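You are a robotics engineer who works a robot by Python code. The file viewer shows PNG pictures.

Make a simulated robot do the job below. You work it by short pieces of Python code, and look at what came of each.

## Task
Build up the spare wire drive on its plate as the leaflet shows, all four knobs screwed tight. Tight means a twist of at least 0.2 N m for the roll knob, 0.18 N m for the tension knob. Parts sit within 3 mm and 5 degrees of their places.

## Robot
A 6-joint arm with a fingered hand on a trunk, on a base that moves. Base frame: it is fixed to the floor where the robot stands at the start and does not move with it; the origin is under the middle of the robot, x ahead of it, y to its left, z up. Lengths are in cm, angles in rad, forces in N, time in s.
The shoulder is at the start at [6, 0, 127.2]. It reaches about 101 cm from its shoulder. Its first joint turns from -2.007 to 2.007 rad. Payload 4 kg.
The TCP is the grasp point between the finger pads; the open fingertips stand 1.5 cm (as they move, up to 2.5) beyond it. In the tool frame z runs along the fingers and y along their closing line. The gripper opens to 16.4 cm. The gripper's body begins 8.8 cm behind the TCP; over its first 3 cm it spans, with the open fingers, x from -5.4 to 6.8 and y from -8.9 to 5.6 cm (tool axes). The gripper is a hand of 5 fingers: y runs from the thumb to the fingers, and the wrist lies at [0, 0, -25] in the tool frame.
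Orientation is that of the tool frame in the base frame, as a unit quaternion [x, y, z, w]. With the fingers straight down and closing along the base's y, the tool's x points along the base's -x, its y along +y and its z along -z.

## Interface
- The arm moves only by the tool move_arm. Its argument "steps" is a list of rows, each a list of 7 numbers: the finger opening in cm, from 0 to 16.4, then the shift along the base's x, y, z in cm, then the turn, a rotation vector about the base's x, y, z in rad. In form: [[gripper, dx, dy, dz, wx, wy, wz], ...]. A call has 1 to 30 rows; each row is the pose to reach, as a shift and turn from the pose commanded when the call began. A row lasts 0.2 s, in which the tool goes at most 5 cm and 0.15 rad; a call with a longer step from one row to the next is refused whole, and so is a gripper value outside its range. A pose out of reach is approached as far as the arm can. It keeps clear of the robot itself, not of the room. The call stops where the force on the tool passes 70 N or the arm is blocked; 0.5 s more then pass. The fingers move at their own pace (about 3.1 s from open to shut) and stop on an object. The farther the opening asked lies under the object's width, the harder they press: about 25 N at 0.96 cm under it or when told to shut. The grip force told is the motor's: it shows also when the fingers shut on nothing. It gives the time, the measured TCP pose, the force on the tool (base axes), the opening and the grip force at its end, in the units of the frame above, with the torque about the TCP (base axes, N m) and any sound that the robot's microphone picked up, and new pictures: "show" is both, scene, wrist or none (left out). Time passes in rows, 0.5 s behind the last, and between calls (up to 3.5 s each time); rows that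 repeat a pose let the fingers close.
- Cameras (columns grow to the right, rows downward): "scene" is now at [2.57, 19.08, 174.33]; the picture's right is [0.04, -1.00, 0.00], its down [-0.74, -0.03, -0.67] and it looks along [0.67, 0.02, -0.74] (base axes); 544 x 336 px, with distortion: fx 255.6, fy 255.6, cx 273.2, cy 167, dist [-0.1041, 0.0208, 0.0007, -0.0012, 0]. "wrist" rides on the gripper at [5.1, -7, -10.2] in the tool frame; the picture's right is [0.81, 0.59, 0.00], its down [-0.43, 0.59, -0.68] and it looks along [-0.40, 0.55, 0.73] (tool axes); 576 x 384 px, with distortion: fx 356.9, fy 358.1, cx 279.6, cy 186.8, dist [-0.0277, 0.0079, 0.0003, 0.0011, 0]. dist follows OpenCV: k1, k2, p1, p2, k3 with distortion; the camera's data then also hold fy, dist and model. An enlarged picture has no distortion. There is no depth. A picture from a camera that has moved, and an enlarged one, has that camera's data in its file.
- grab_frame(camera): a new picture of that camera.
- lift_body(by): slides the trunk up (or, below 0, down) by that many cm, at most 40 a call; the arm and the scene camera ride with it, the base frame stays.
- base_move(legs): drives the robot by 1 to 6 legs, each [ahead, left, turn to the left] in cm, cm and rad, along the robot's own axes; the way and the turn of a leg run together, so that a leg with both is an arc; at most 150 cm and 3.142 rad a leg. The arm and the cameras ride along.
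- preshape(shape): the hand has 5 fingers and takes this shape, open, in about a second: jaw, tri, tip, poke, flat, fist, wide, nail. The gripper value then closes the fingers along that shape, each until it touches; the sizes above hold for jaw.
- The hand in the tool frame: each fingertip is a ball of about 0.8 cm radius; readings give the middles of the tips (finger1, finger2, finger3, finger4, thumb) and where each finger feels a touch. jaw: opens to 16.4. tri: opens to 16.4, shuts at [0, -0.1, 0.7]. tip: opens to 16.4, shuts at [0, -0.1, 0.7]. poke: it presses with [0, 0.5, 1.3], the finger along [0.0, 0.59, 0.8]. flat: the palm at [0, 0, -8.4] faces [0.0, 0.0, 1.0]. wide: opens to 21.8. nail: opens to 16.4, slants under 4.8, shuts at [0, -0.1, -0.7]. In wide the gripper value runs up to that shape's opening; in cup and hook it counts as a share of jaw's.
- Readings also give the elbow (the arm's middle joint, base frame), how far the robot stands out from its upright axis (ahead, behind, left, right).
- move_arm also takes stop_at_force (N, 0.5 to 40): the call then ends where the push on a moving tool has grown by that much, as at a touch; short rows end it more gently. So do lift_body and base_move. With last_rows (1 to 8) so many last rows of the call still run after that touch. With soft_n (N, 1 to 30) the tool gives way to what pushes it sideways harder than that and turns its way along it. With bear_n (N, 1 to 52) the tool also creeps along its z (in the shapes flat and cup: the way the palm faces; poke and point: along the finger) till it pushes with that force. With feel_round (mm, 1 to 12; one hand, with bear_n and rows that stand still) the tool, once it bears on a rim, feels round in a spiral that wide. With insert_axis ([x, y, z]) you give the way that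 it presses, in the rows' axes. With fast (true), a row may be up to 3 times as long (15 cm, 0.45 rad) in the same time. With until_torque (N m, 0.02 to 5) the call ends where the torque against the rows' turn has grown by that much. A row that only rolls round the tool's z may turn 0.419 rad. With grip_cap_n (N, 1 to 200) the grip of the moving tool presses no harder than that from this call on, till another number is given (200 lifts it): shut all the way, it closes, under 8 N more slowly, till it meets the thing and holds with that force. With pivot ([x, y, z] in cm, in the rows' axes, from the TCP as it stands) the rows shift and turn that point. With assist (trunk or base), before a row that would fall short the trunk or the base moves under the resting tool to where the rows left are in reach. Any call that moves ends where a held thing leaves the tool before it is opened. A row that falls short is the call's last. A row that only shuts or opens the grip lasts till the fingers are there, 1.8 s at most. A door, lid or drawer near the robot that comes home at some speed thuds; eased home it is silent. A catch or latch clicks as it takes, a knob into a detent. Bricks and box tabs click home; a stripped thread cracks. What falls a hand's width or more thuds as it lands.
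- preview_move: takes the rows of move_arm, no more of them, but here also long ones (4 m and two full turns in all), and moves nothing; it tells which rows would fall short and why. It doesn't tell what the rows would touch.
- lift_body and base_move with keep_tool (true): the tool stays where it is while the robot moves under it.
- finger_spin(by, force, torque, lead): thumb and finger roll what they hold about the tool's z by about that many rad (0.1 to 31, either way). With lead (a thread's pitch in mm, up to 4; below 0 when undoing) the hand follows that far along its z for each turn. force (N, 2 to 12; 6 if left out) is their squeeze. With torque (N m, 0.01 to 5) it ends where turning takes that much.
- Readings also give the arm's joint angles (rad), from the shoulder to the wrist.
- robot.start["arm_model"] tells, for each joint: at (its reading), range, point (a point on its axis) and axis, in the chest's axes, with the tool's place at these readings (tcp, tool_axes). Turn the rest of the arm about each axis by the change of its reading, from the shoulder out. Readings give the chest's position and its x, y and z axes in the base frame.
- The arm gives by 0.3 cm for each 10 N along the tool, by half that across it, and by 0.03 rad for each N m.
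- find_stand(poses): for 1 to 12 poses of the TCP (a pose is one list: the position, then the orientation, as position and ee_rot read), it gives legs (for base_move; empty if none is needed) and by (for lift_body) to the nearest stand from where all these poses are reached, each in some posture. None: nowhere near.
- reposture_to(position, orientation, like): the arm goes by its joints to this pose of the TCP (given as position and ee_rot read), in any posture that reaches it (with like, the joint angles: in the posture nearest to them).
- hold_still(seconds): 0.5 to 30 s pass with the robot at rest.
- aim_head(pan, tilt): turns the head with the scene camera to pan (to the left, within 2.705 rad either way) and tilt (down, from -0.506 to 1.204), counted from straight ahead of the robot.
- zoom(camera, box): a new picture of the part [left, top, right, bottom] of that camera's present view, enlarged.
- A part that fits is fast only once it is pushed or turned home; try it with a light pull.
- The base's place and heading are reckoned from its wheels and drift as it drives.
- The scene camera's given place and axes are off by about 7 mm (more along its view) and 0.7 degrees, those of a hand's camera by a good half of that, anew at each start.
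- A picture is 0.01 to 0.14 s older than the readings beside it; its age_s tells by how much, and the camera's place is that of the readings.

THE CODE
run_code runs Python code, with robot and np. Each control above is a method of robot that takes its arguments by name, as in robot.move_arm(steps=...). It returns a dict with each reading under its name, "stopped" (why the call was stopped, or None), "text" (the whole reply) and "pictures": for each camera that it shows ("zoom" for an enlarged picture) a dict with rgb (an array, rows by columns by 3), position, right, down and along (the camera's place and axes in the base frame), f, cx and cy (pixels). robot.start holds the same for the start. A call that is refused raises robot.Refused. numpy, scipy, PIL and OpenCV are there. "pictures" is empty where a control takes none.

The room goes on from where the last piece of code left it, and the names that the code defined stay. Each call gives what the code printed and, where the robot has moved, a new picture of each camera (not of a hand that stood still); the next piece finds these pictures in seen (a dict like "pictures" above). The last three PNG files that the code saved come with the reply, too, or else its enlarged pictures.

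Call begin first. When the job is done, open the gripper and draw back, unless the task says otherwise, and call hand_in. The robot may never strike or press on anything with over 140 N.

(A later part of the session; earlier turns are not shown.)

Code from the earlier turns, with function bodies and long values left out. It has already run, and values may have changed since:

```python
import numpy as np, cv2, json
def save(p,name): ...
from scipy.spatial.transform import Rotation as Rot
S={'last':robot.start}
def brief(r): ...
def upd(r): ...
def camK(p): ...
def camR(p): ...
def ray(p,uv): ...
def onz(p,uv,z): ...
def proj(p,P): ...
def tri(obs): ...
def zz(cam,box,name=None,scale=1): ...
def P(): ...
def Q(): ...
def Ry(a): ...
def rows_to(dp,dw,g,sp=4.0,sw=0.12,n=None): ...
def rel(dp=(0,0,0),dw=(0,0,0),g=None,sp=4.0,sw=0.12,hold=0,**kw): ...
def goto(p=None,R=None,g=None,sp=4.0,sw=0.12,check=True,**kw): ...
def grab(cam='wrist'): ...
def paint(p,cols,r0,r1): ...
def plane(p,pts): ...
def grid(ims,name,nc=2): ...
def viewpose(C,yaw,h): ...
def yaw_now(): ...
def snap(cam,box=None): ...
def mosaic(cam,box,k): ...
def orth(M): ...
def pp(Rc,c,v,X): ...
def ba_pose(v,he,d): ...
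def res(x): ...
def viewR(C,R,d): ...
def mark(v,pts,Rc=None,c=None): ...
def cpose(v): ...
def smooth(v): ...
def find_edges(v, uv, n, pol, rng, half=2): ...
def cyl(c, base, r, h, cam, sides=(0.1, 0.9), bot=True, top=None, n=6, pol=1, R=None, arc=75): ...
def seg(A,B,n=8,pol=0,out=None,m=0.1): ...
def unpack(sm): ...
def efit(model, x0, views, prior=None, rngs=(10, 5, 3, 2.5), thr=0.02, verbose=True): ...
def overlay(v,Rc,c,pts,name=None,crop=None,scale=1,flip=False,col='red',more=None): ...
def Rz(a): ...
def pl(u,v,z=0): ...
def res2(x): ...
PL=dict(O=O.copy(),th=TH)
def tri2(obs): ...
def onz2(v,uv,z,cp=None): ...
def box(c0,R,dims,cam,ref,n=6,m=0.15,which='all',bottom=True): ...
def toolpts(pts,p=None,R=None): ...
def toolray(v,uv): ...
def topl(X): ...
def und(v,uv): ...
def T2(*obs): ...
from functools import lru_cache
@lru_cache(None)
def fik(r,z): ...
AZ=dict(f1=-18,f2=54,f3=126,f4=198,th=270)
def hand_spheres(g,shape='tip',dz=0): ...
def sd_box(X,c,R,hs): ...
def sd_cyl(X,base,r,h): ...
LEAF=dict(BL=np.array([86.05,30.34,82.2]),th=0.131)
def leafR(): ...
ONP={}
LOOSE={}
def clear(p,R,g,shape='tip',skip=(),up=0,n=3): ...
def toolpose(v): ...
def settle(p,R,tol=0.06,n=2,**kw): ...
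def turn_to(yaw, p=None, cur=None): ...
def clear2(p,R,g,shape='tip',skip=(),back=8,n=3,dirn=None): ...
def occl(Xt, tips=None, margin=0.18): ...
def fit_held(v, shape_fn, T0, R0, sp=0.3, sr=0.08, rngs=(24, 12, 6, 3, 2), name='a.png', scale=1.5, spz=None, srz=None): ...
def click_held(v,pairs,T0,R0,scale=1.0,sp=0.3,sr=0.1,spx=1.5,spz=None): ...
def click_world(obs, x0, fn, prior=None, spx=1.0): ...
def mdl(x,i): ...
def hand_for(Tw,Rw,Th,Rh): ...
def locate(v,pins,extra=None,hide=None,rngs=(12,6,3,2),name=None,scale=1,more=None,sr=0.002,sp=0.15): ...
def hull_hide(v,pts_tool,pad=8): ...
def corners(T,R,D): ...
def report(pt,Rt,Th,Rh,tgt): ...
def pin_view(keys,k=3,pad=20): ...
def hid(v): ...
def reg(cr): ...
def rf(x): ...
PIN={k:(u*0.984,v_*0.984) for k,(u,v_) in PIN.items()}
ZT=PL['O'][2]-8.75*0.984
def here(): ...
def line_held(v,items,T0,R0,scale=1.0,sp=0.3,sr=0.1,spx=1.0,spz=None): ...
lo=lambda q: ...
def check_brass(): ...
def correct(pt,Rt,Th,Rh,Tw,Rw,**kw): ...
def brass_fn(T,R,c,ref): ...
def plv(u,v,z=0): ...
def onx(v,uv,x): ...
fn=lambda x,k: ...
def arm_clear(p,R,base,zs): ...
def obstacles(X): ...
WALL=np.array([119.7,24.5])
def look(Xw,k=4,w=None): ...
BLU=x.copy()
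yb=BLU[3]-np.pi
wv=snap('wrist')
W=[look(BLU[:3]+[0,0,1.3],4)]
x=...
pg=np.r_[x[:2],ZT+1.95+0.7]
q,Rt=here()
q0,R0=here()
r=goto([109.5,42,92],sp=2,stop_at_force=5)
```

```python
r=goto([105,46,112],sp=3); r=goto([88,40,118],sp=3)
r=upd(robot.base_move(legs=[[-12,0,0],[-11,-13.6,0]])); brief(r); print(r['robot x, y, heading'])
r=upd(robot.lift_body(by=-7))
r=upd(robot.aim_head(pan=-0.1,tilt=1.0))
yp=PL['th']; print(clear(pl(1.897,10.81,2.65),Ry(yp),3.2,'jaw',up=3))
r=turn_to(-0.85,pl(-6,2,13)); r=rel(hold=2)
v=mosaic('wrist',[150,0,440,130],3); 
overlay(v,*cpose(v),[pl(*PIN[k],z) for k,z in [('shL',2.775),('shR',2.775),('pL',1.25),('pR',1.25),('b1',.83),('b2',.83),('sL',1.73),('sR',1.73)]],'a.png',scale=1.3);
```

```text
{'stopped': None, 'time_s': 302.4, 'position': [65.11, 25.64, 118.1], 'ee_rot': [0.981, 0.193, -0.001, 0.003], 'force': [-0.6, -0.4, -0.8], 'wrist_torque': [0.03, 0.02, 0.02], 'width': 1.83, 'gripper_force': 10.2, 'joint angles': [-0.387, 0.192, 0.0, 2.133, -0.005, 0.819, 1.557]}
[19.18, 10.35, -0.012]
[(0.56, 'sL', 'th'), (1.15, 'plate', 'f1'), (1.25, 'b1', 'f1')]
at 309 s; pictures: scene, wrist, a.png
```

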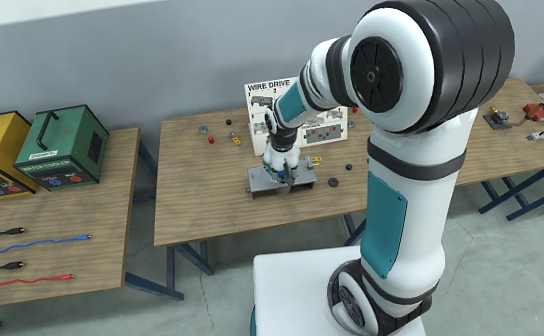

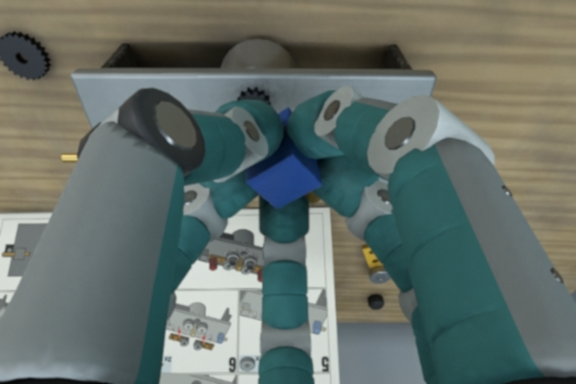

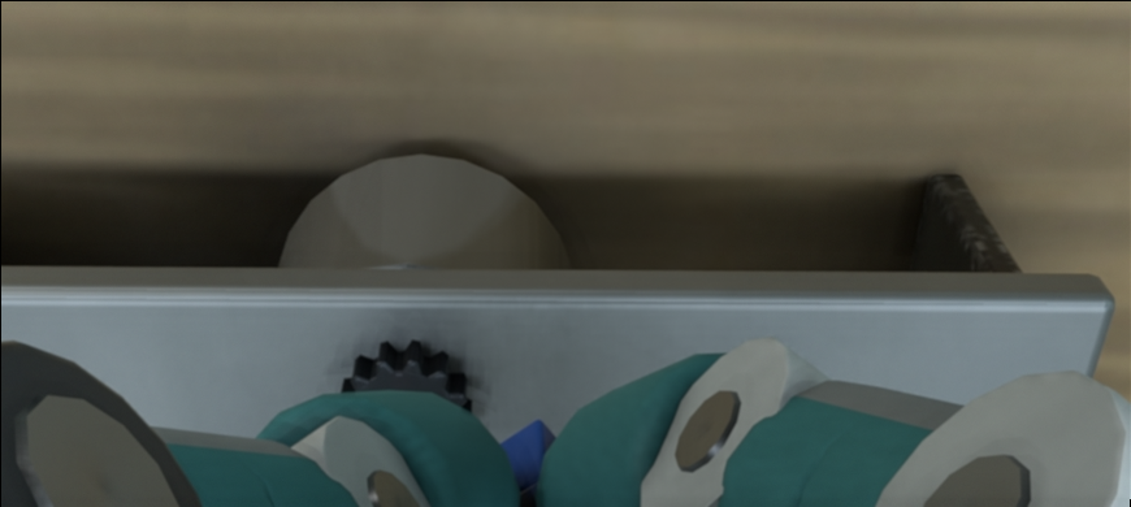

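```python
r=goto(pl(2.3,2.5,13),hold=2)
v=mosaic('wrist',[150,0,440,110],3)
TOPS=[('shL',2.775),('shR',2.775),('pL',1.25),('pR',1.25),('b1',.83),('b2',.83),('sL',1.73),('sR',1.73)]
overlay(v,*cpose(v),[pl(*PIN[k],z) for k,z in TOPS],'a.png',scale=1.3);
```

```text
at 311 s; pictures: scene, wrist, a.png
```

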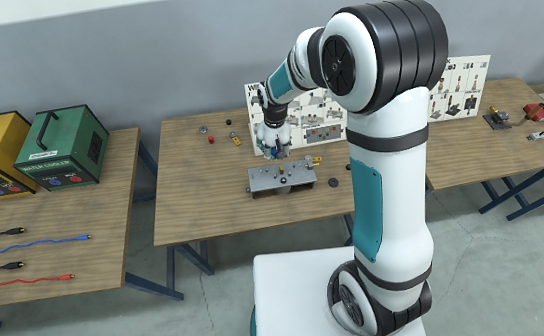

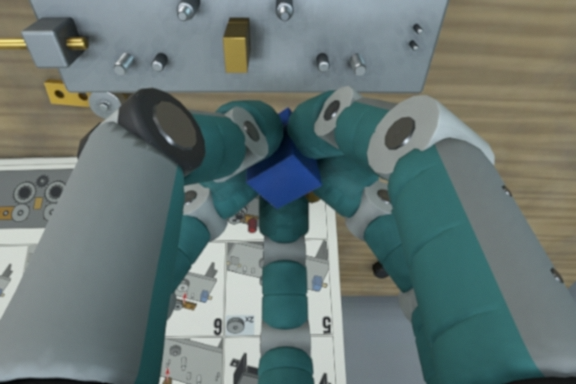

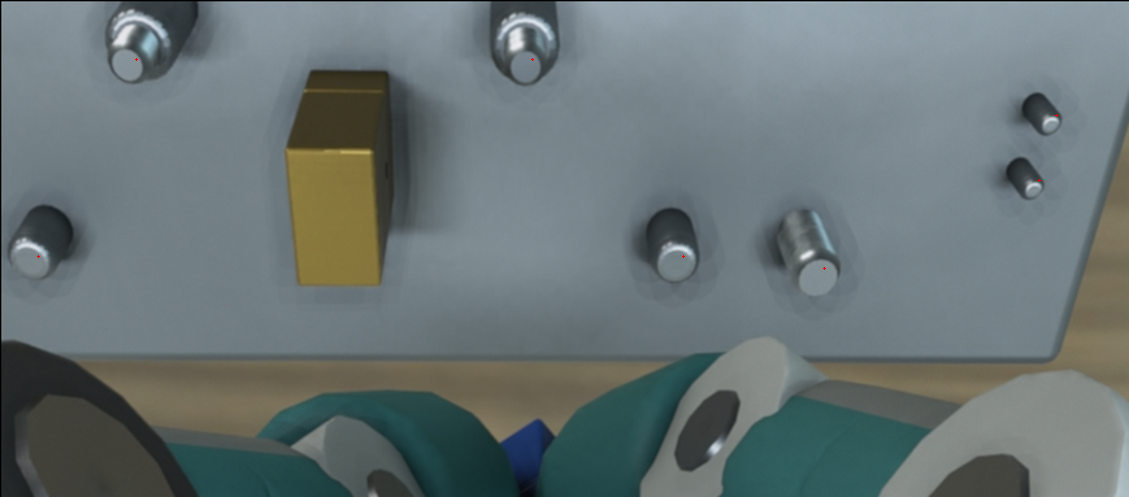

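```python
def pin_off(v):
    # offset (seen minus read) of the tool, averaging the two readings
    p,Rt=toolpose(v); pr=0.5*p+0.5*v['tcp']; Rr=Rot.from_rotvec((v['R']*Rt.inv()).as_rotvec()/2)*Rt; pt,Rs=v['tp']
    return pr,pt,(Rr*Rs.inv()).as_rotvec()
def remap(v,yaw=True,w=1.0):
    global WALL
    pr,pt,dw=pin_off(v); a=dw[2]*w if yaw else 0.0; d=(pr-pt)*w; d[2]=0
    T=lambda X: pt+d+Rz(a)@(np.array(X,float)-pt)
    PL['O']=T(PL['O']); PL['th']+=a; LEAF['BL']=T(LEAF['BL']); LEAF['th']+=a; WALL=T([*WALL,0])[:2]
    for k,q in LOOSE.items(): LOOSE[k]=(*T([q[0],q[1],0])[:2],*q[2:])
    print('remap',pr-pt,'yaw',a,PL)
locate(v,['pL','pR','b1','b2'],rngs=(14,8,4,2),sp=0.3,sr=0.004); remap(v)
vh=mosaic('wrist',[237,100,333,222],6); save(vh,'a.png')
```

```text
edges used [90] of [108] rms 0.17310980060654618
locate dx [-0.049  0.125 -0.131 -0.001  0.001  0.004] sd [0.046 0.031 0.009 0.002 0.004 0.001]
remap [ 0.055 -0.121  0.054] yaw -0.0036087371121868153 {'O': array([69.887, 20.578, 90.496]), 'th': np.float64(0.08759126288781319)}
at 311 s; pictures: a.png
```

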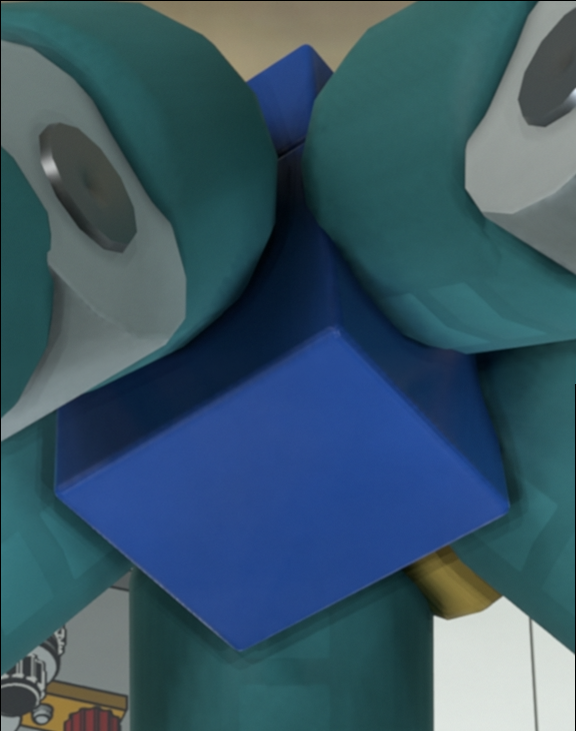

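```python
Rh0=np.diag([-1.,1,-1]); T0=np.array([0,0,q0[2]-ZT]); print(T0)
for h in(2.6,2.7,2.8):
    a,b=0.987,0.887; z0=0.013; hh=h-0.013
    A,B,Cc,Dd=(-a,-b,hh),(-a,b,hh),(a,b,hh),(a,-b,hh)
    items=[(Dd,Cc,[(80,517),(215,633)]),(Cc,B,[(280,632),(480,526)]),(lo(A),lo(Dd),[(255,75),(295,49)]),(lo(A),lo(B),[(318,55),(330,69)]),(lo(Dd),Dd,[(57,420)]),(lo(B),B,[(485,395)]),(A,Dd,[(100,470),(300,352)]),(A,B,[(370,365),(480,478)])]
    T_,R_=line_held(vh,items,T0,Rh0,spz=0.08); print(h,T_)
    if h==2.7: Th,Rh=T_,R_
DU=np.array([2,1.8,2.7])
p,R=hand_for(pl(1.897,10.81,3.3),Rz(PL['th']),Th,Rh)
r=goto(p+[0,0,3],R); r=goto(p,R,sp=1,hold=2)
v=mosaic('wrist',[170,0,420,125],4); overlay(v,*cpose(v),[pl(*PIN[k],z) for k,z in TOPS],'a.png');
```

```text
[0.    0.    2.551]
dx [ 0.108 -0.5   -0.536  0.104  0.01  -0.001] sd [0.007 0.01  0.014 0.003 0.003 0.004] res [ 1.4 -2.7 -5.1  0.2 -1.5 -2.2  2.4  2.3  4.9 -6.3  2.  -3.1 -0.7 -0.9]
2.6 [ 0.108 -0.5    2.015]
dx [ 0.05  -0.41  -0.361  0.087  0.002 -0.003] sd [0.007 0.01  0.014 0.003 0.003 0.004] res [ 0.4 -1.9 -3.1  0.7 -0.5 -0.9  1.8  1.8  2.5 -4.7  1.6 -2.  -0.4  0.6]
2.7 [ 0.05 -0.41  2.19]
dx [-0.006 -0.324 -0.194  0.071 -0.005 -0.004] sd [0.007 0.01  0.015 0.003 0.003 0.004] res [-0.6 -1.1 -1.2  1.1  0.3  0.2  1.3  1.4  0.3 -3.2  1.4 -0.8 -0.3  1.8]
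2.8 [-0.006 -0.324  2.356]
at 314 s; pictures: scene, wrist, a.png
```

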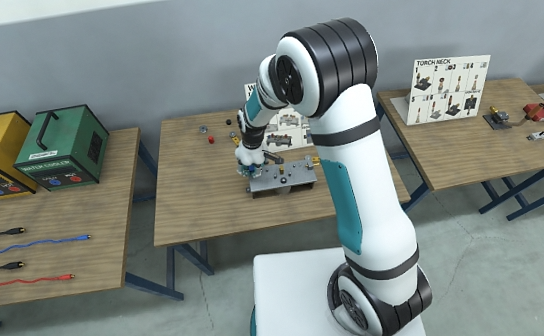

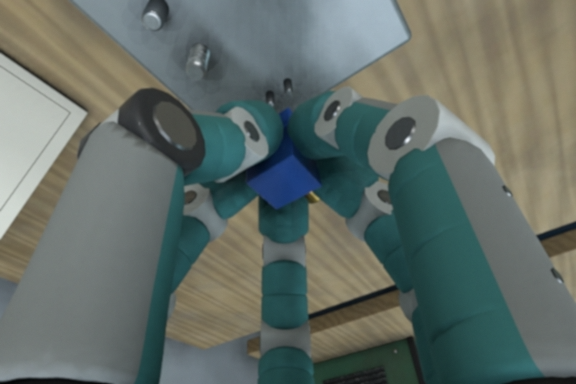

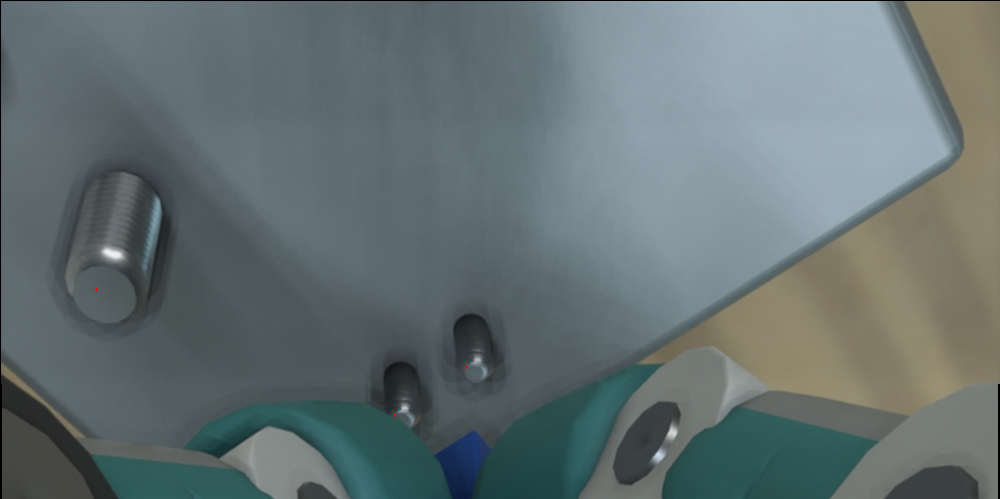

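```python
ref=(np.array([111.2,24.6,ZT]),Rz(0.394),DU)
def mdl(x,i):
    Rc,c=cpose(W[0]); sm=box(np.r_[x[:2],ZT+0.013],Rz(x[2]),x[3:6],c,ref,n=12,which='sil'); u=pp(*cpose(W[0]),W[0],np.array([s[0] for s in box(ref[0],ref[1],DU,c,ref,n=12,which='sil')]))
    return Rc,c,[s for s,q in zip(sm,u) if q[0]>195 and not(q[0]>305 and q[1]>265)]
x2,sd=efit(mdl,[111.208,24.609,0.394,1.97,1.77,2.78],W,rngs=(6,3,2),prior=lambda x:(x[3:5]-[1.974,1.774])/0.01); print(x2,sd)
DU=np.array([2,1.8,2.8]); DUe=DU-0.026
vh=mosaic('wrist',[237,100,333,222],6); save(vh,'b.png')
a,b=0.987,0.887; hh=2.787; A,B,Cc,Dd=(-a,-b,hh),(-a,b,hh),(a,b,hh),(a,-b,hh)
items=[(Dd,Cc,[(80,517),(215,633)]),(Cc,B,[(280,632),(480,526)]),(lo(A),lo(Dd),[(255,75),(295,49)]),(lo(A),lo(B),[(318,55),(330,69)]),(lo(Dd),Dd,[(57,420)]),(A,Dd,[(100,470),(300,352)]),(A,B,[(370,365),(480,478)])]
Th,Rh=line_held(vh,items,T0,Rh0,spz=0.08)
def blue_fn(T,R,c,ref): return box(T+R@[0,0,0.013],R,DUe,c,(ref[0],ref[1],DUe),n=16,m=0.06,which='sil')
Th2,Rh2=fit_held(vh,blue_fn,Th,Rh,sp=0.05,sr=0.03,spz=0.03,rngs=(8,4,3),name='b.png',scale=1.2)
def check(pins,boxw,hide_pts,tgt,Th,Rh,k=4,name='a.png',show=None,extra=None,sp=0.07):
    v=mosaic('wrist',boxw,k)
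    pt,Rt=locate(v,pins,hide=hull_hide(v,hide_pts),name=name,extra=extra,more=lambda pt,Rt:[(pt+Rt.apply(hide_pts if show is None else show),'yellow'),([pl(*PIN[k],z) for k,z in TOPS],'lime')],sp=sp)
    report(pt,Rt,Th,Rh,tgt); return pt,Rt,v
pt,Rt,v=check(['pL','b1','b2'],[130,0,330,125],corners(Th,Rh,DU),[1.897,10.81],Th,Rh)
```

```text
edges used [35] of [46] rms 0.26965567112233507
[111.202  24.625   0.395   1.986   1.78    2.835] [0.004 0.005 0.006 0.006 0.007 0.015]
dx [ 0.011 -0.325 -0.21   0.068 -0.003 -0.012] sd [0.008 0.01  0.015 0.003 0.003 0.004] res [-0.3 -1.7  0.1  1.4  0.1  0.3  0.6  0.5 -0.2  0.9  0.  -0.1  0.9]
edges used [40] of [49] rms 0.3008272326486229
held dx [-0.    -0.    -0.03  -0.006  0.003  0.012] sd [0.009 0.006 0.009 0.003 0.003 0.003]
edges used [44] of [81] rms 0.24642957347530303
locate dx [ 0.069 -0.045 -0.029 -0.    -0.     0.   ] sd [0.01  0.009 0.007 0.002 0.002 0.001]
part at (plate axes) [ 2.081 10.985  3.049] off [0.184 0.175] rot [ 0.025 -0.011  0.009]
at 314 s; pictures: b.png, a.png
```

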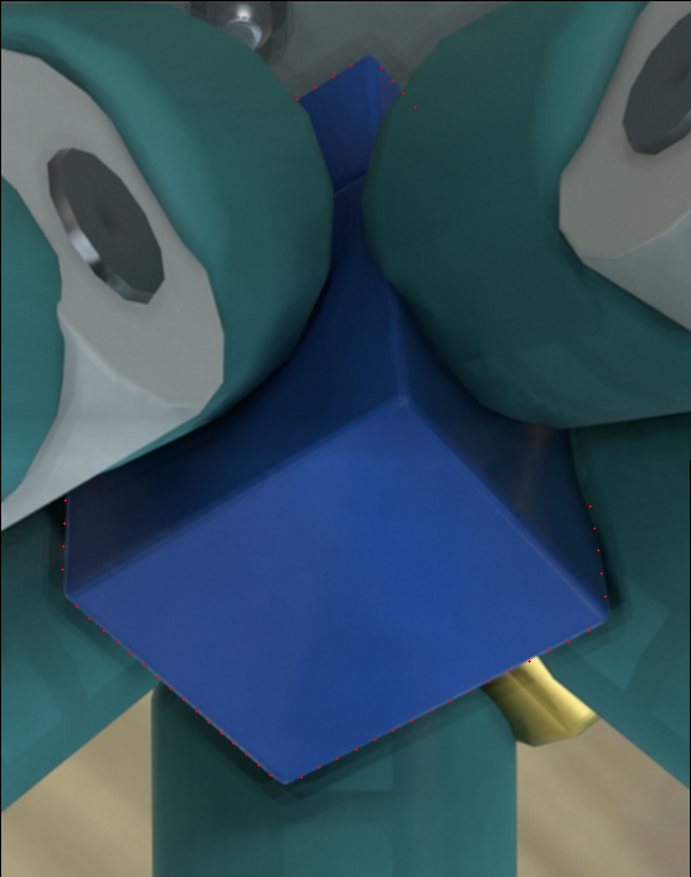

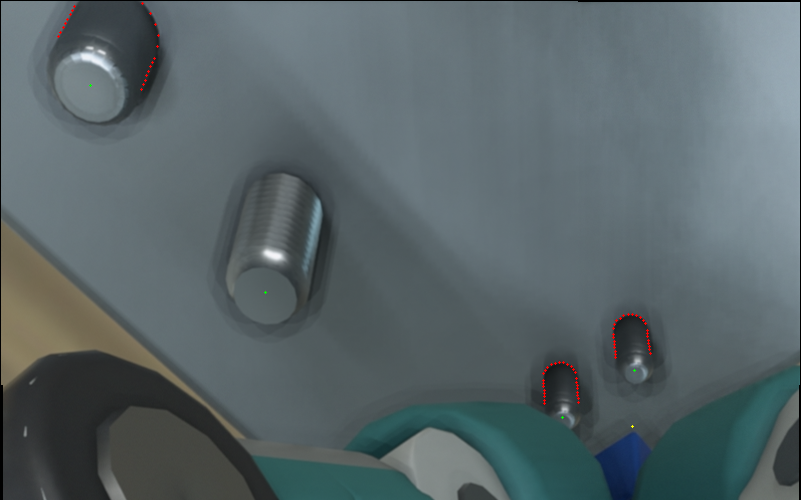

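```python
DU=np.array([2,1.8,2.85]); DUe=DU-0.026
hh=2.837; A,B,Cc,Dd=(-a,-b,hh),(-a,b,hh),(a,b,hh),(a,-b,hh)
items=[(Dd,Cc,[(80,517),(215,633)]),(Cc,B,[(280,632),(480,526)]),(lo(A),lo(Dd),[(255,75),(295,49)]),(lo(A),lo(B),[(318,55),(330,69)]),(lo(Dd),Dd,[(57,420)]),(A,Dd,[(100,470),(300,352)]),(A,B,[(370,365),(480,478)])]
Th,Rh=line_held(vh,items,T0,Rh0,spz=0.08)
Th,Rh=fit_held(vh,blue_fn,Th,Rh,sp=0.05,sr=0.02,spz=0.02,rngs=(5,3),name=None)
r=correct(pt,Rt,Th,Rh,pl(1.897,10.81,1.3),Rz(PL['th']),sp=0.5)
def stud_top(k): return lambda c: cyl(None,pl(*PIN[k],1.73),0.305,0,c,sides=None,bot=False,top='all',n=6)
pt,Rt,v=check(['pL','b1','b2'],[110,0,310,125],corners(Th,Rh,DU),[1.897,10.81],Th,Rh)
```

```text
dx [-0.02  -0.283 -0.127  0.061 -0.008 -0.011] sd [0.008 0.01  0.015 0.003 0.003 0.004] res [-0.8 -1.2  0.7  1.5  0.5  0.8  0.5  0.5 -1.   0.9  0.5 -0.1  1.6]
edges used [39] of [49] rms 0.26530005959634345
held dx [ 0.005  0.014 -0.01  -0.007  0.011  0.006] sd [0.006 0.006 0.009 0.003 0.003 0.003]
edges used [17] of [27] rms 0.29439292051230337
locate dx [ 0.069 -0.069  0.001 -0.    -0.     0.   ] sd [0.028 0.01  0.056 0.002 0.002 0.002]
part at (plate axes) [ 1.944 10.787  1.26 ] off [ 0.047 -0.023] rot [-0.004  0.004  0.003]
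at 315 s; pictures: scene, wrist, a.png
```

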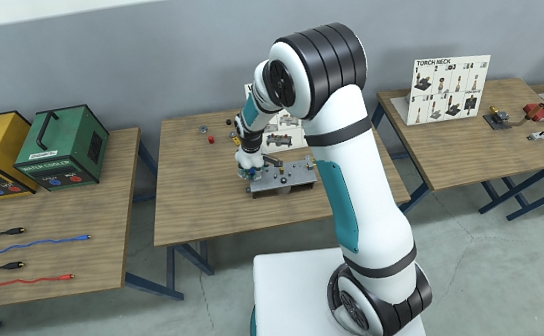

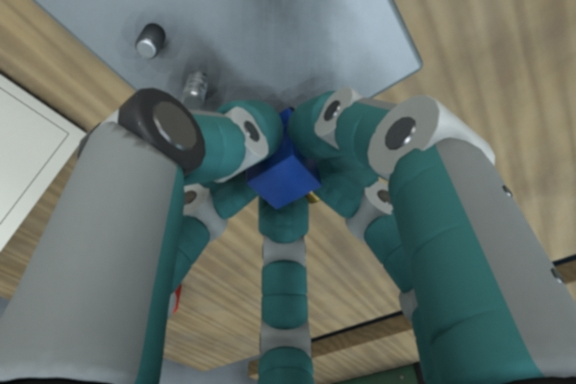

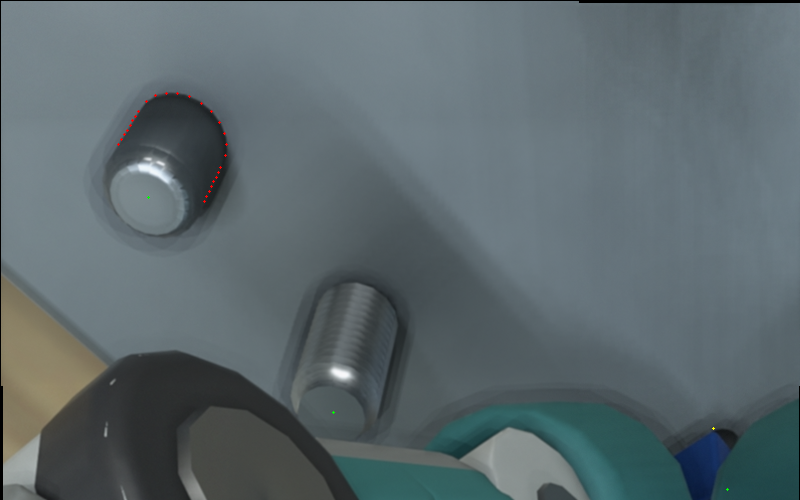

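```python
r=rel(plv(-0.04,0.02,-0.3),hold=1,stop_at_force=3)
def feel(n=8,mm=2.5,rows=10,**kw):
    r=upd(robot.move_arm(steps=[[S['g'],0,0,0,0,0,0]]*rows,bear_n=n,feel_round=mm,insert_axis=[0,0,-1],**kw))
    print({k:r.get(k) for k in('stopped','heard','position','mean force','force','width','gripper_force','the tool went since the first touch')}); return r
r=feel()
pt,Rt,v=check(['pL'],[110,0,310,125],corners(Th,Rh,DU),[1.897,10.81],Th,Rh)
```

```text
{'stopped': 'stopped in row 10: it sank and bears again, or is held from two sides; the commanded pose is now the measured one', 'heard': 'snap', 'position': [70.87, 31.74, 92.71], 'mean force': [-0.38, -0.72, 3.54], 'force': [-0.4, -0.9, 1.0], 'width': 1.92, 'gripper_force': 10.0, 'the tool went since the first touch': [0.05, -0.04, -0.01]}
edges used [17] of [27] rms 0.25637983357910854
locate dx [-0.019  0.045 -0.042 -0.    -0.    -0.   ] sd [0.029 0.009 0.053 0.002 0.002 0.002]
part at (plate axes) [ 1.94  10.89  -0.127] off [0.043 0.08 ] rot [0.003 0.01  0.002]
at 318 s; pictures: scene, wrist, a.png
```

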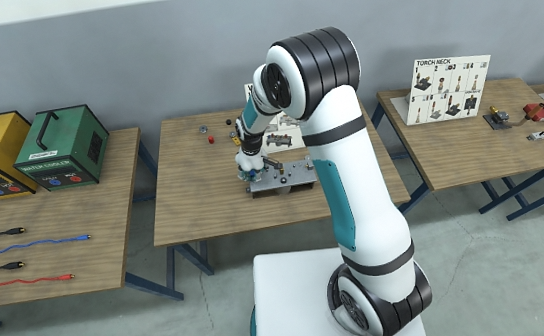

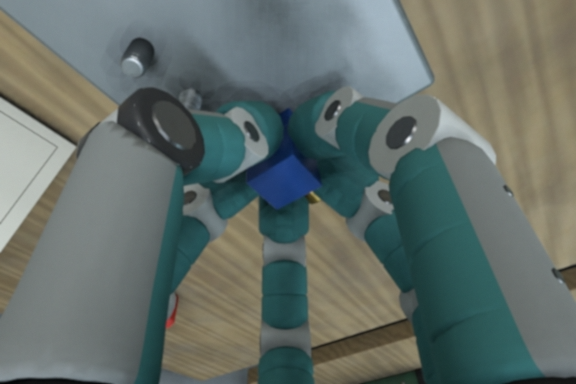

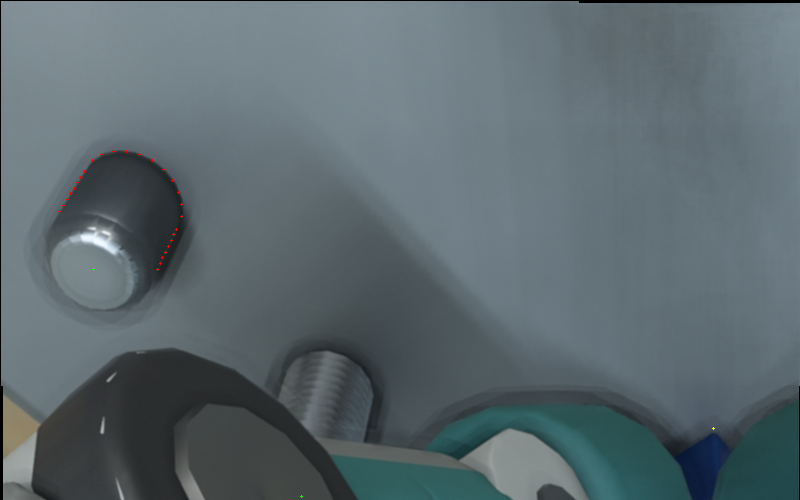

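```python
def pull_test(d=0.15):
    a=upd(robot.hold_still(seconds=0.6))['mean force']; b=rel([0,0,d],hold=4)['mean force']; c=rel([0,0,-d+0.02],hold=2)['mean force']; print('pull test',a,b,c)
pull_test()
r=rel(g=3.1,hold=3); r=rel([0,0,6],sp=1.5)
ONP['blue']=('box',1.897,10.81,0,2.0,1.8,2.85); ONP['bluetube']=('box',1.897,12.5,1.0,0.8,1.7,0.8)
r=upd(robot.preshape(shape='tip')); S['g']=16.4
p,R=viewR(pl(1,5,1),Ry(-0.85),12); r=goto(p,R,hold=1)
v=mosaic('wrist',[150,100,450,260],3)
pt,Rt=locate(v,['shL','shR','pL','pR'],name='a.png',more=lambda pt,Rt:[(corners(pl(1.897,10.81,0),Rz(PL['th']),DU),'yellow')],sp=0.1); remap(v,yaw=False,w=0.5)
G1=np.array([69.85,-0.35,ZT+0.8]); G2=np.array([78.45,-19.8,ZT+0.8]); WG=[]
for g_ in(G1,G2):
    p,R=viewR(g_,Rot.from_rotvec([0,0,0])*Ry(0.2),13); print(clear(p,R,16.4)); r=goto(p+[0,0,8],R); r=goto(p,R,hold=1); WG.append(look(g_,4))
grid([v['rgb'] for v in WG],'b.png')
```

```text
pull test [-0.39, -1.11, 0.97] [-2.21, 0.14, -1.95] [-4.12, -0.26, 1.73]
edges used [90] of [108] rms 0.134515721941003
locate dx [-0.029 -0.045  0.048  0.001 -0.    -0.001] sd [0.018 0.015 0.021 0.001 0.002 0.001]
remap [ 0.028  0.041 -0.003] yaw 0.0 {'O': array([69.901, 20.598, 90.496]), 'th': np.float64(0.08759126288781319)}
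[(6.38, 'tube', 'f3'), (7.4, 'plate', 'f3'), (7.82, 'legs', 'f3')]
[(8.81, 'table', 'f2'), (11.33, 'blkR', 'f3'), (15.61, 'prop', 'f3')]
at 335 s; pictures: scene, wrist, a.png, b.png
```

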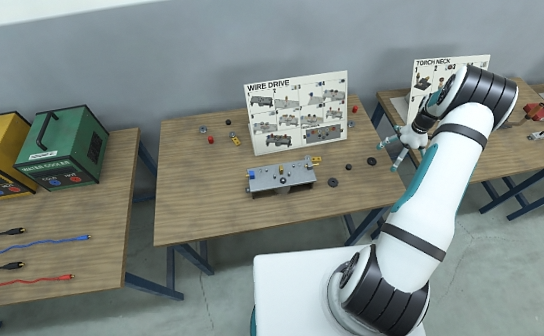

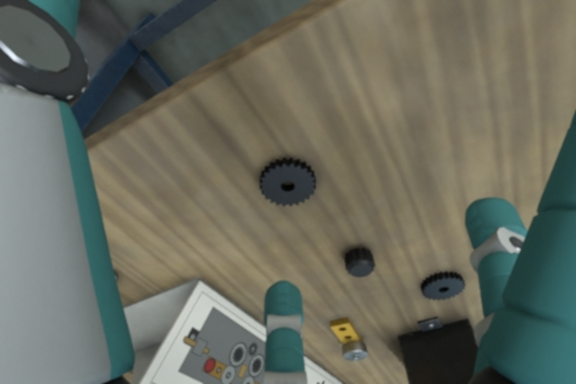

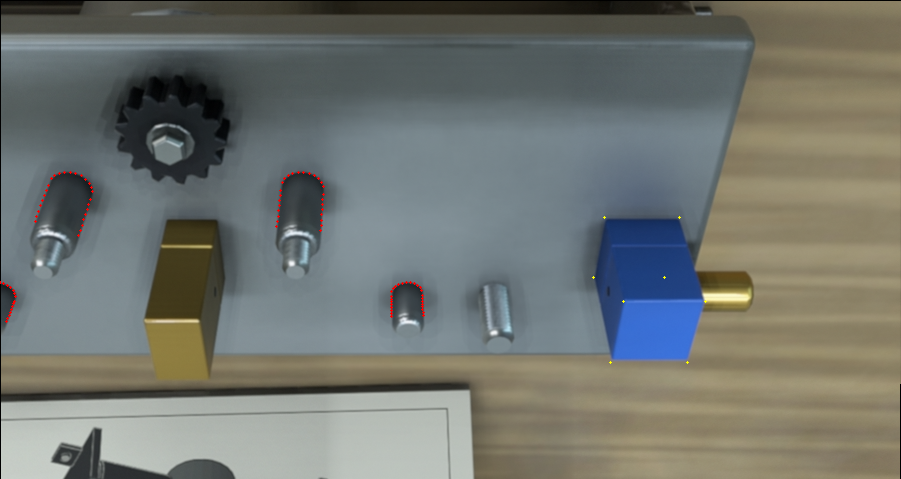

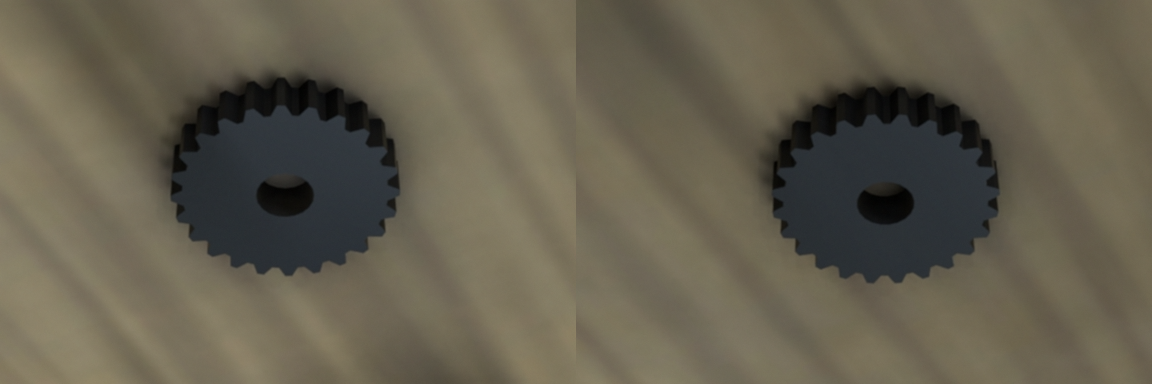

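```python
@lru_cache(None)
def hand_spheres(g,shape='tip',dz=0):
    out=[]
    for k,az in AZ.items():
        if shape!='jaw' and k in('f1','f4'): Js=[fik(11.75,-0.95),fik(10.4,0.05),fik(9.35,0.5)]
        else: Js=[fik(round(g/2+0.8,2),-0.8 if shape=='nail' else 0.7)]
        a=np.radians(az)
        for Jp in Js:
          for i,rad in enumerate([(1.1,1.1),(1.1,0.92),(0.92,0.8)]):
            for s in np.linspace(0,1,6):
                q=Jp[i]*(1-s)+Jp[i+1]*s; out.append((q[0]*np.cos(a),q[0]*np.sin(a),q[1],rad[0]*(1-s)+rad[1]*s,k))
        out.append((4.0*np.cos(a),4.0*np.sin(a),-10.8,1.8,'palm'))
    a=np.radians(-54)
    for rr,z,rad in [(9.4,-11,2.1),(7.5,-12.5,1.6),(5.5,-13,1.6)]: out.append((rr*np.cos(a),rr*np.sin(a),z,rad,'cam'))
    for z in(-12,-14,-16,-18,-20,-22): out.append((0,0,z,3.9,'wrist'))
    out.append((0,0,-25,5.3,'wristj'))
    return np.array([o[:4] for o in out]),[o[4] for o in out]
def ring(c,R,r,z,n=24,pol=0,inward=False):
    out=[]
    for a in np.linspace(0,2*np.pi,n,endpoint=False):
        e=np.array([np.cos(a),np.sin(a),0]); out.append((np.array(c)+R@(r*e+[0,0,z]),R@np.array([-e[1],e[0],0]),R@e,pol))
    return out
GP=[]
for v,u in zip(WG,[(285,195),(885-576,202.5)]):
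    q=onz2(v,u,ZT+0.8); x,sd=efit(lambda x,i:(*cpose(v),ring([x[0],x[1],ZT],np.eye(3),x[2],0.8,pol=0)),[q[0],q[1],0.52],[v],rngs=(4,2)); print(x); GP.append(x[:2])
LOOSE['armR']=(*onz2(WG[0],(0,0),ZT)[:0],81.6,5.5,3.8,2.2)
def scan(p,g,shape='tip',skip=(),yaws=np.arange(-4.3,1.3,0.1),up=0,top=6):
    out=[]
    for y in yaws:
        c=clear(p,Ry(y),g,shape,skip,up=up,n=2); out.append((c[0][0],round(float(y),2),c))
    out.sort(reverse=True)
    for o in out[:top]: print('  ',o)
for k in('shL','shR'):
    for z in(0.05,0.5,0.9):
        print(k,z); scan(pl(*PIN[k],1.5+z),4.3,skip=('plate',k,'legs'),top=3,up=1)
```

```text
edges used [23] of [24] rms 0.12053460477017913
[69.943 -0.308  0.517]
edges used [22] of [24] rms 0.08979287618154075
[ 78.217 -19.387   0.517]
shL 0.05
   (-0.09, -1.2, [(-0.09, 'pinion', 'th'), (0.08, 'pL', 'f2')])
   (-0.21, -1.3, [(-0.21, 'pL', 'f2'), (-0.19, 'brass', 'f3')])
   (-0.24, 1.2, [(-0.24, 'brass', 'th'), (0.24, 'pinion', 'f2')])
shL 0.5
   (0.07, -1.2, [(0.07, 'pinion', 'th'), (0.16, 'brass', 'f3')])
   (-0.15, -1.1, [(-0.15, 'pinion', 'th'), (0.51, 'brass', 'f3')])
   (-0.17, -0.0, [(-0.17, 'shR', 'th'), (-0.16, 'pinion', 'th')])
shL 0.9
   (0.19, -1.1, [(0.19, 'pinion', 'th'), (0.51, 'brass', 'f3')])
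   (0.16, -1.2, [(0.16, 'brass', 'f3'), (0.34, 'pinion', 'th')])
   (0.11, -0.1, [(0.11, 'pinion', 'th'), (0.19, 'shR', 'th')])
shR 0.05
   (-0.12, -1.7, [(-0.12, 'pR', 'f3'), (-0.07, 'brass', 'f2')])
   (-0.12, -4.2, [(-0.12, 'brass', 'th'), (0.14, 'pinion', 'f3')])
   (-0.15, -4.3, [(-0.15, 'pinion', 'f3'), (0.23, 'brass', 'th')])
shR 0.5
   (0.02, -4.3, [(0.02, 'pinion', 'f3'), (0.23, 'brass', 'th')])
   (-0.01, -1.8, [(-0.01, 'pinion', 'th'), (0.28, 'brass', 'f2')])
   (-0.07, -1.7, [(-0.07, 'brass', 'f2'), (0.1, 'pR', 'f3')])
shR 0.9
   (0.28, -1.8, [(0.28, 'brass', 'f2'), (0.29, 'pinion', 'th')])
   (0.23, -4.3, [(0.23, 'brass', 'th'), (0.31, 'pinion', 'f3')])
   (0.15, -1.9, [(0.15, 'pinion', 'th'), (0.35, 'blue', 'f1')])
at 335 s; pictures: none, as the robot has not moved
```

```python
LOOSE['blkR']=(74.6,-9.8,1.2,1.5)
pg=np.r_[GP[0],ZT+1.52]; scan(pg,5.6,skip=('table',),up=8,top=5)
```

```text
(1.26, -0.2, [(1.26, 'plate', 'f2'), (1.66, 'legs', 'f2')])
   (1.12, -0.1, [(1.12, 'tube', 'f3'), (1.53, 'plate', 'f2')])
   (1.08, -0.3, [(1.08, 'plate', 'f2'), (1.48, 'legs', 'f2')])
   (0.96, -0.4, [(0.96, 'plate', 'f2'), (1.36, 'legs', 'f2')])
   (0.9, -0.5, [(0.9, 'plate', 'f2'), (1.14, 'blkR', 'f4')])
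at 335 s; pictures: none, as the robot has not moved
```

```python
def fit_ring_world(v,xy,r,z,rngs=(20,10,4,2),pol=0,name=None):
    pt,Rt=toolpose(v); vis=~occl(Rt.inv().apply(np.array([s[0] for s in ring([*xy,ZT],np.eye(3),r,z)])-pt),v['last']['fingertips'])
    m=lambda x,i:(*cpose(v),[s for s,k in zip(ring([x[0],x[1],ZT],np.eye(3),r,z,pol=pol),vis) if k])
    x,sd=efit(m,xy,[v],rngs=rngs); 
    if name: overlay(v,*m(x,0),name)
    return x
r=goto([72,-12,104],g=5.8)
r=goto(pg+[0,0,14],Ry(-0.2)); r=goto(pg+[0,0,2.2],Ry(-0.2),stop_at_force=4); brief(r)
v=look(np.r_[GP[0],ZT+0.8],3); x=fit_ring_world(v,GP[0],0.517,0.8,name='a.png'); q,Rt=toolpose(v); print(x,x-q[:2])
```

```text
{'stopped': None, 'time_s': 343.3, 'position': [69.99, -0.04, 85.57], 'ee_rot': [0.1, 0.995, 0.002, -0.002], 'force': [0.1, -0.2, 0.7], 'wrist_torque': [-0.01, 0.01, 0.0], 'width': 5.82, 'gripper_force': 0.1, 'joint angles': [0.211, 0.852, 0.0, 1.962, 0.012, 0.328, -1.607]}
edges used [20] of [24] rms 0.3736072655962663
[69.768 -0.393] [-0.15  -0.399]
at 343 s; pictures: scene, wrist, a.png
```

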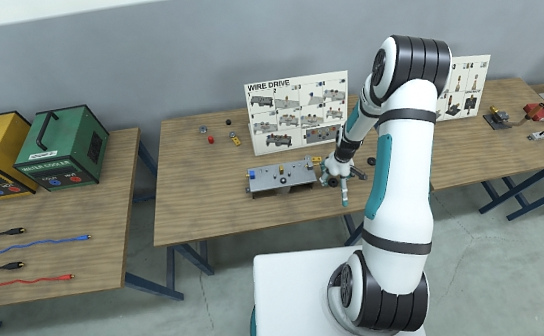

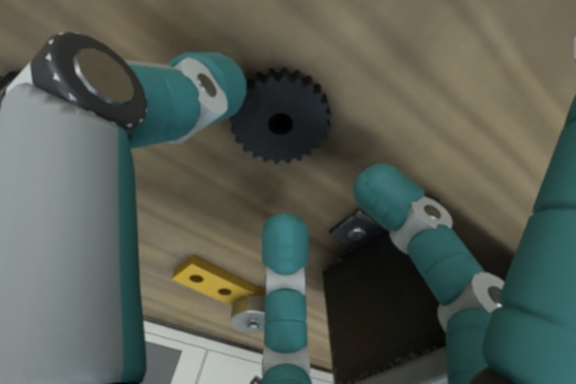

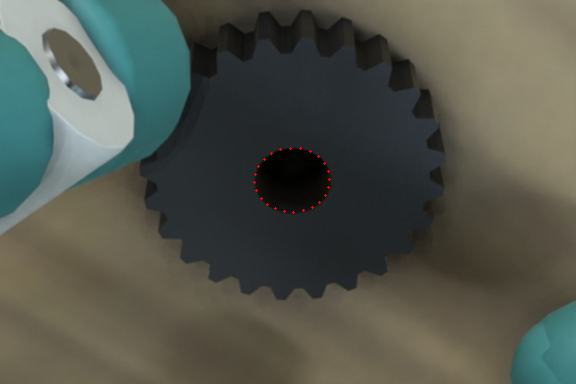

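```python
r=rel([*(x-q[:2]),-1.2],sp=0.6,hold=1)
r=rel([0,0,-1.5],sp=0.1,stop_at_force=2.0); brief(r); q0,R0=here(); print('touch z',q0[2]-ZT)
r=upd(robot.hold_still(seconds=0.5)); print(r['mean force'],r.get('touch'))
r=rel(g=3.0,hold=6,grip_cap_n=10); print(r['width'],r['gripper_force'],r['fingertips'],r.get('touch'),r['mean force'])
q0,R0=here()
r=rel([0,0,2.0],sp=0.5,hold=2); print(r['stopped'],r['width'],r['gripper_force'],r['fingertips'],r.get('touch'))
vh=mosaic('wrist',[190,95,382,223],3); save(vh,'a.png')
```

```text
STOPPED stopped in row 10: the force on the tool changed by as much as was asked; the commanded pose now lies on the row's line, as far along as the tool got
{'stopped': "stopped in row 10: the force on the tool changed by as much as was asked; the commanded pose now lies on the row's line, as far along as the tool got", 'time_s': 346.7, 'position': [70.04, -0.54, 83.58], 'ee_rot': [0.1, 0.995, 0.002, -0.002], 'force': [-0.2, 0.8, 0.0], 'wrist_torque': [0.01, 0.03, -0.02], 'width': 5.93, 'gripper_force': 0.0, 'joint angles': [0.223, 0.904, 0.0, 1.937, 0.014, 0.3, -1.621]}
touch z 1.6358417956490143
[-0.03, 0.08, -0.33] None
3.94 9.6 [[9.08, -3.0, 0.41], [1.53, 2.09, 0.59], [-1.48, 2.1, 0.54], [-8.9, -2.85, 0.47], [0.02, -2.44, 0.5]] [None, [1.23, 1.58, 0.82], [-1.2, 1.57, 0.74], None, [0.08, -1.99, 0.82]] [-0.2, 0.03, 0.24]
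STOPPED stopped in row 5: the held thing left the tool; the commanded pose is now the measured one
stopped in row 5: the held thing left the tool; the commanded pose is now the measured one 2.87 10.3 [[10.95, -3.59, -0.8], [1.14, 1.44, 0.4], [-1.14, 1.61, 0.45], [-11.01, -3.47, -0.81], [0.03, -1.82, 0.43]] None
at 351 s; pictures: scene, wrist, a.png
```

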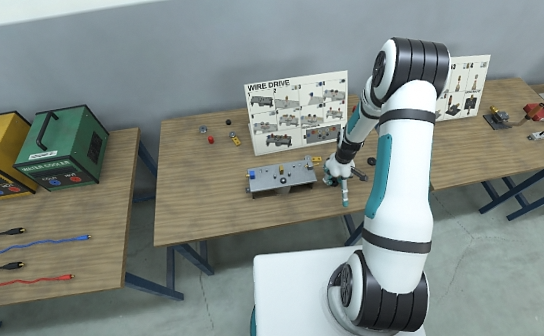

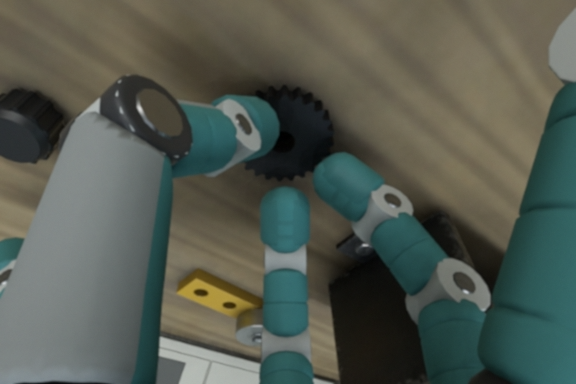

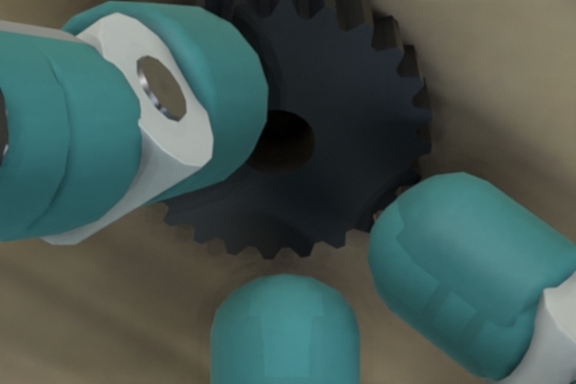

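```python
r=rel([0,0,2.0],g=5.0,hold=2)
r=upd(robot.preshape(shape='nail')); print(r['width'],r['fingertips'])
r=rel(g=4.8,hold=3); print(r['width'],r['fingertips'])
r=goto(np.r_[GP[0],ZT+2.0],sp=1,hold=1)
v=look(np.r_[GP[0],ZT+0.8],3,w=(96,90)); x=fit_ring_world(v,GP[0],0.517,0.8,name='a.png'); q,Rt=toolpose(v); print(x,x-q[:2],q[2]-ZT)
```

```text
15.85 [[11.16, -3.75, -1.07], [5.32, 7.07, 0.83], [-5.18, 7.18, 0.72], [-11.3, -3.64, -1.07], [-0.06, -8.89, 0.64]]
4.91 [[11.19, -3.57, -1.04], [1.93, 2.57, -0.72], [-1.91, 2.58, -0.71], [-11.04, -3.48, -0.76], [0.0, -3.22, -0.72]]
edges used [16] of [24] rms 0.46709668148471406
[70.124 -0.589] [ 0.218 -0.14 ] 2.1247172533048655
at 357 s; pictures: scene, wrist, a.png
```

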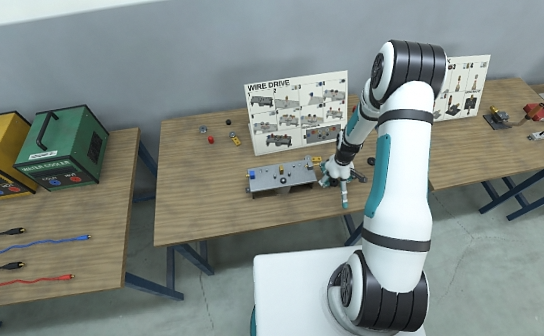

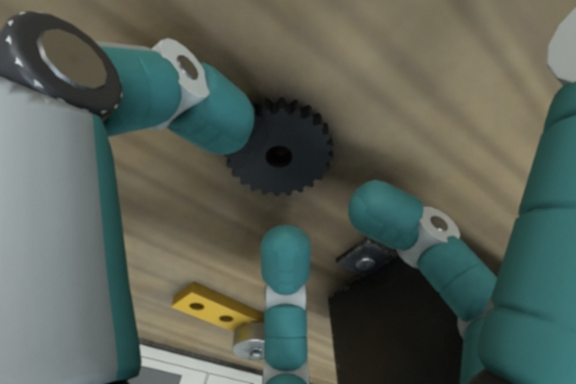

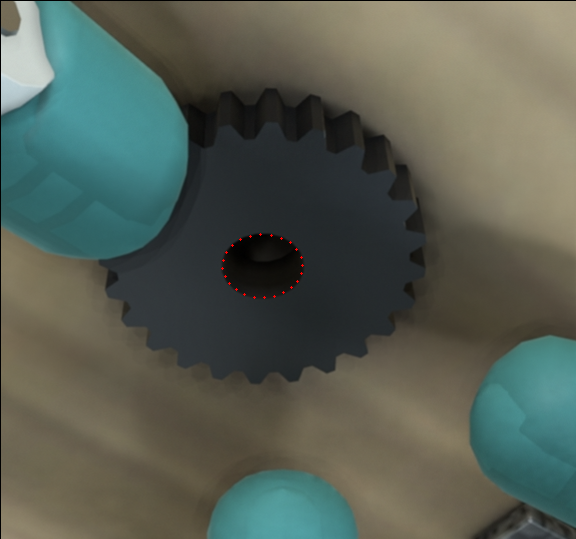

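```python
r=rel([*(x-q[:2]),-0.9],sp=0.6,hold=1)
v=look(np.r_[x,ZT+0.8],3); x=fit_ring_world(v,x,0.517,0.8); q,Rt=toolpose(v); print(x,x-q[:2],q[2]-ZT)
r=rel([*(x-q[:2]),0],hold=1)
r=rel([0,0,-1.6],sp=0.1,stop_at_force=2.5); q0,R0=here(); print('touch z',q0[2]-ZT,q0[:2]-x,r.get('touch'))
save(look(np.r_[x,ZT+0.8],3,w=(96,90)),'b.png')
```

```text
edges used [15] of [24] rms 0.3275279758559263
[69.993 -0.659] [-0.048 -0.116] 1.085305427625201
STOPPED stopped in row 11: the force on the tool changed by as much as was asked; the commanded pose now lies on the row's line, as far along as the tool got
touch z 0.23891932556287543 [0.12  0.154] None
at 361 s; pictures: scene, wrist, b.png
```

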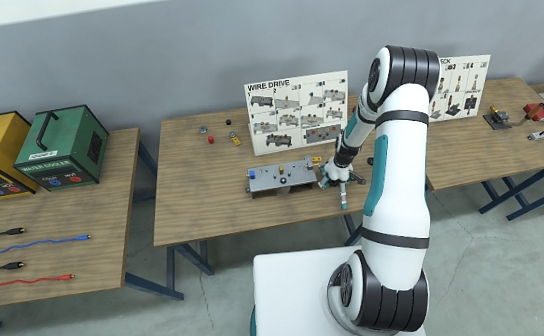

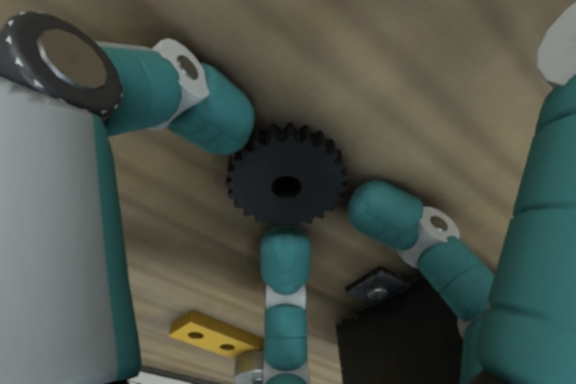

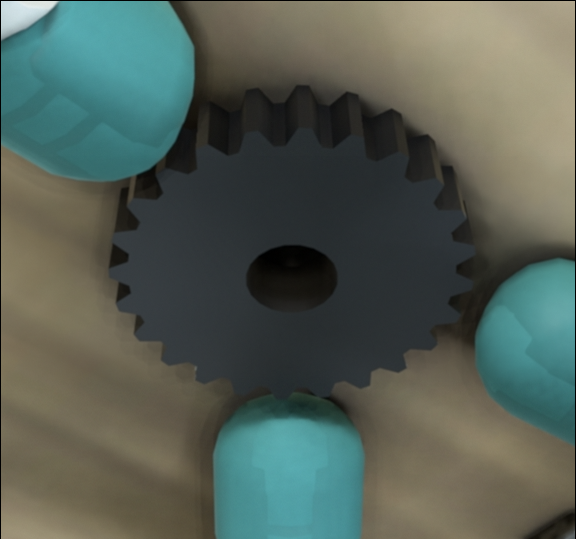

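```python
S['g']=3.0
r=upd(robot.move_arm(steps=[[3.0,0,0,0,0,0,0]]*6,bear_n=3,grip_cap_n=7)); print(r['stopped'],r['width'],r['gripper_force'],r['fingertips'],r.get('touch'),r['mean force'],r['position'])
q0,R0=here()
r=rel([0,0,1.6],sp=0.4,hold=2); print(r['stopped'],r['width'],r['gripper_force'],r['fingertips'],r.get('touch'))
vh=mosaic('wrist',[190,110,382,250],3); save(vh,'a.png')
```

```text
None 3.57 6.7 [[10.32, -3.41, -0.24], [1.44, 2.13, -0.71], [-1.4, 1.99, -0.83], [-10.45, -3.36, -0.27], [0.01, -2.63, -0.8]] [[10.31, -3.43, 0.3], [1.21, 1.6, -0.72], [-1.16, 1.55, -0.78], [-10.44, -3.38, 0.27], [0.03, -2.08, -0.66]] [-0.48, -0.72, 5.12] [70.21, -0.6, 82.18]
None 3.57 7.1 [[8.86, -2.86, 0.55], [1.44, 2.13, -0.71], [-1.4, 1.99, -0.83], [-8.92, -2.91, 0.43], [0.01, -2.63, -0.8]] [None, [1.2, 1.59, -0.74], [-1.08, 1.56, -0.88], None, [0.02, -2.06, -0.79]]
at 365 s; pictures: scene, wrist, a.png
```

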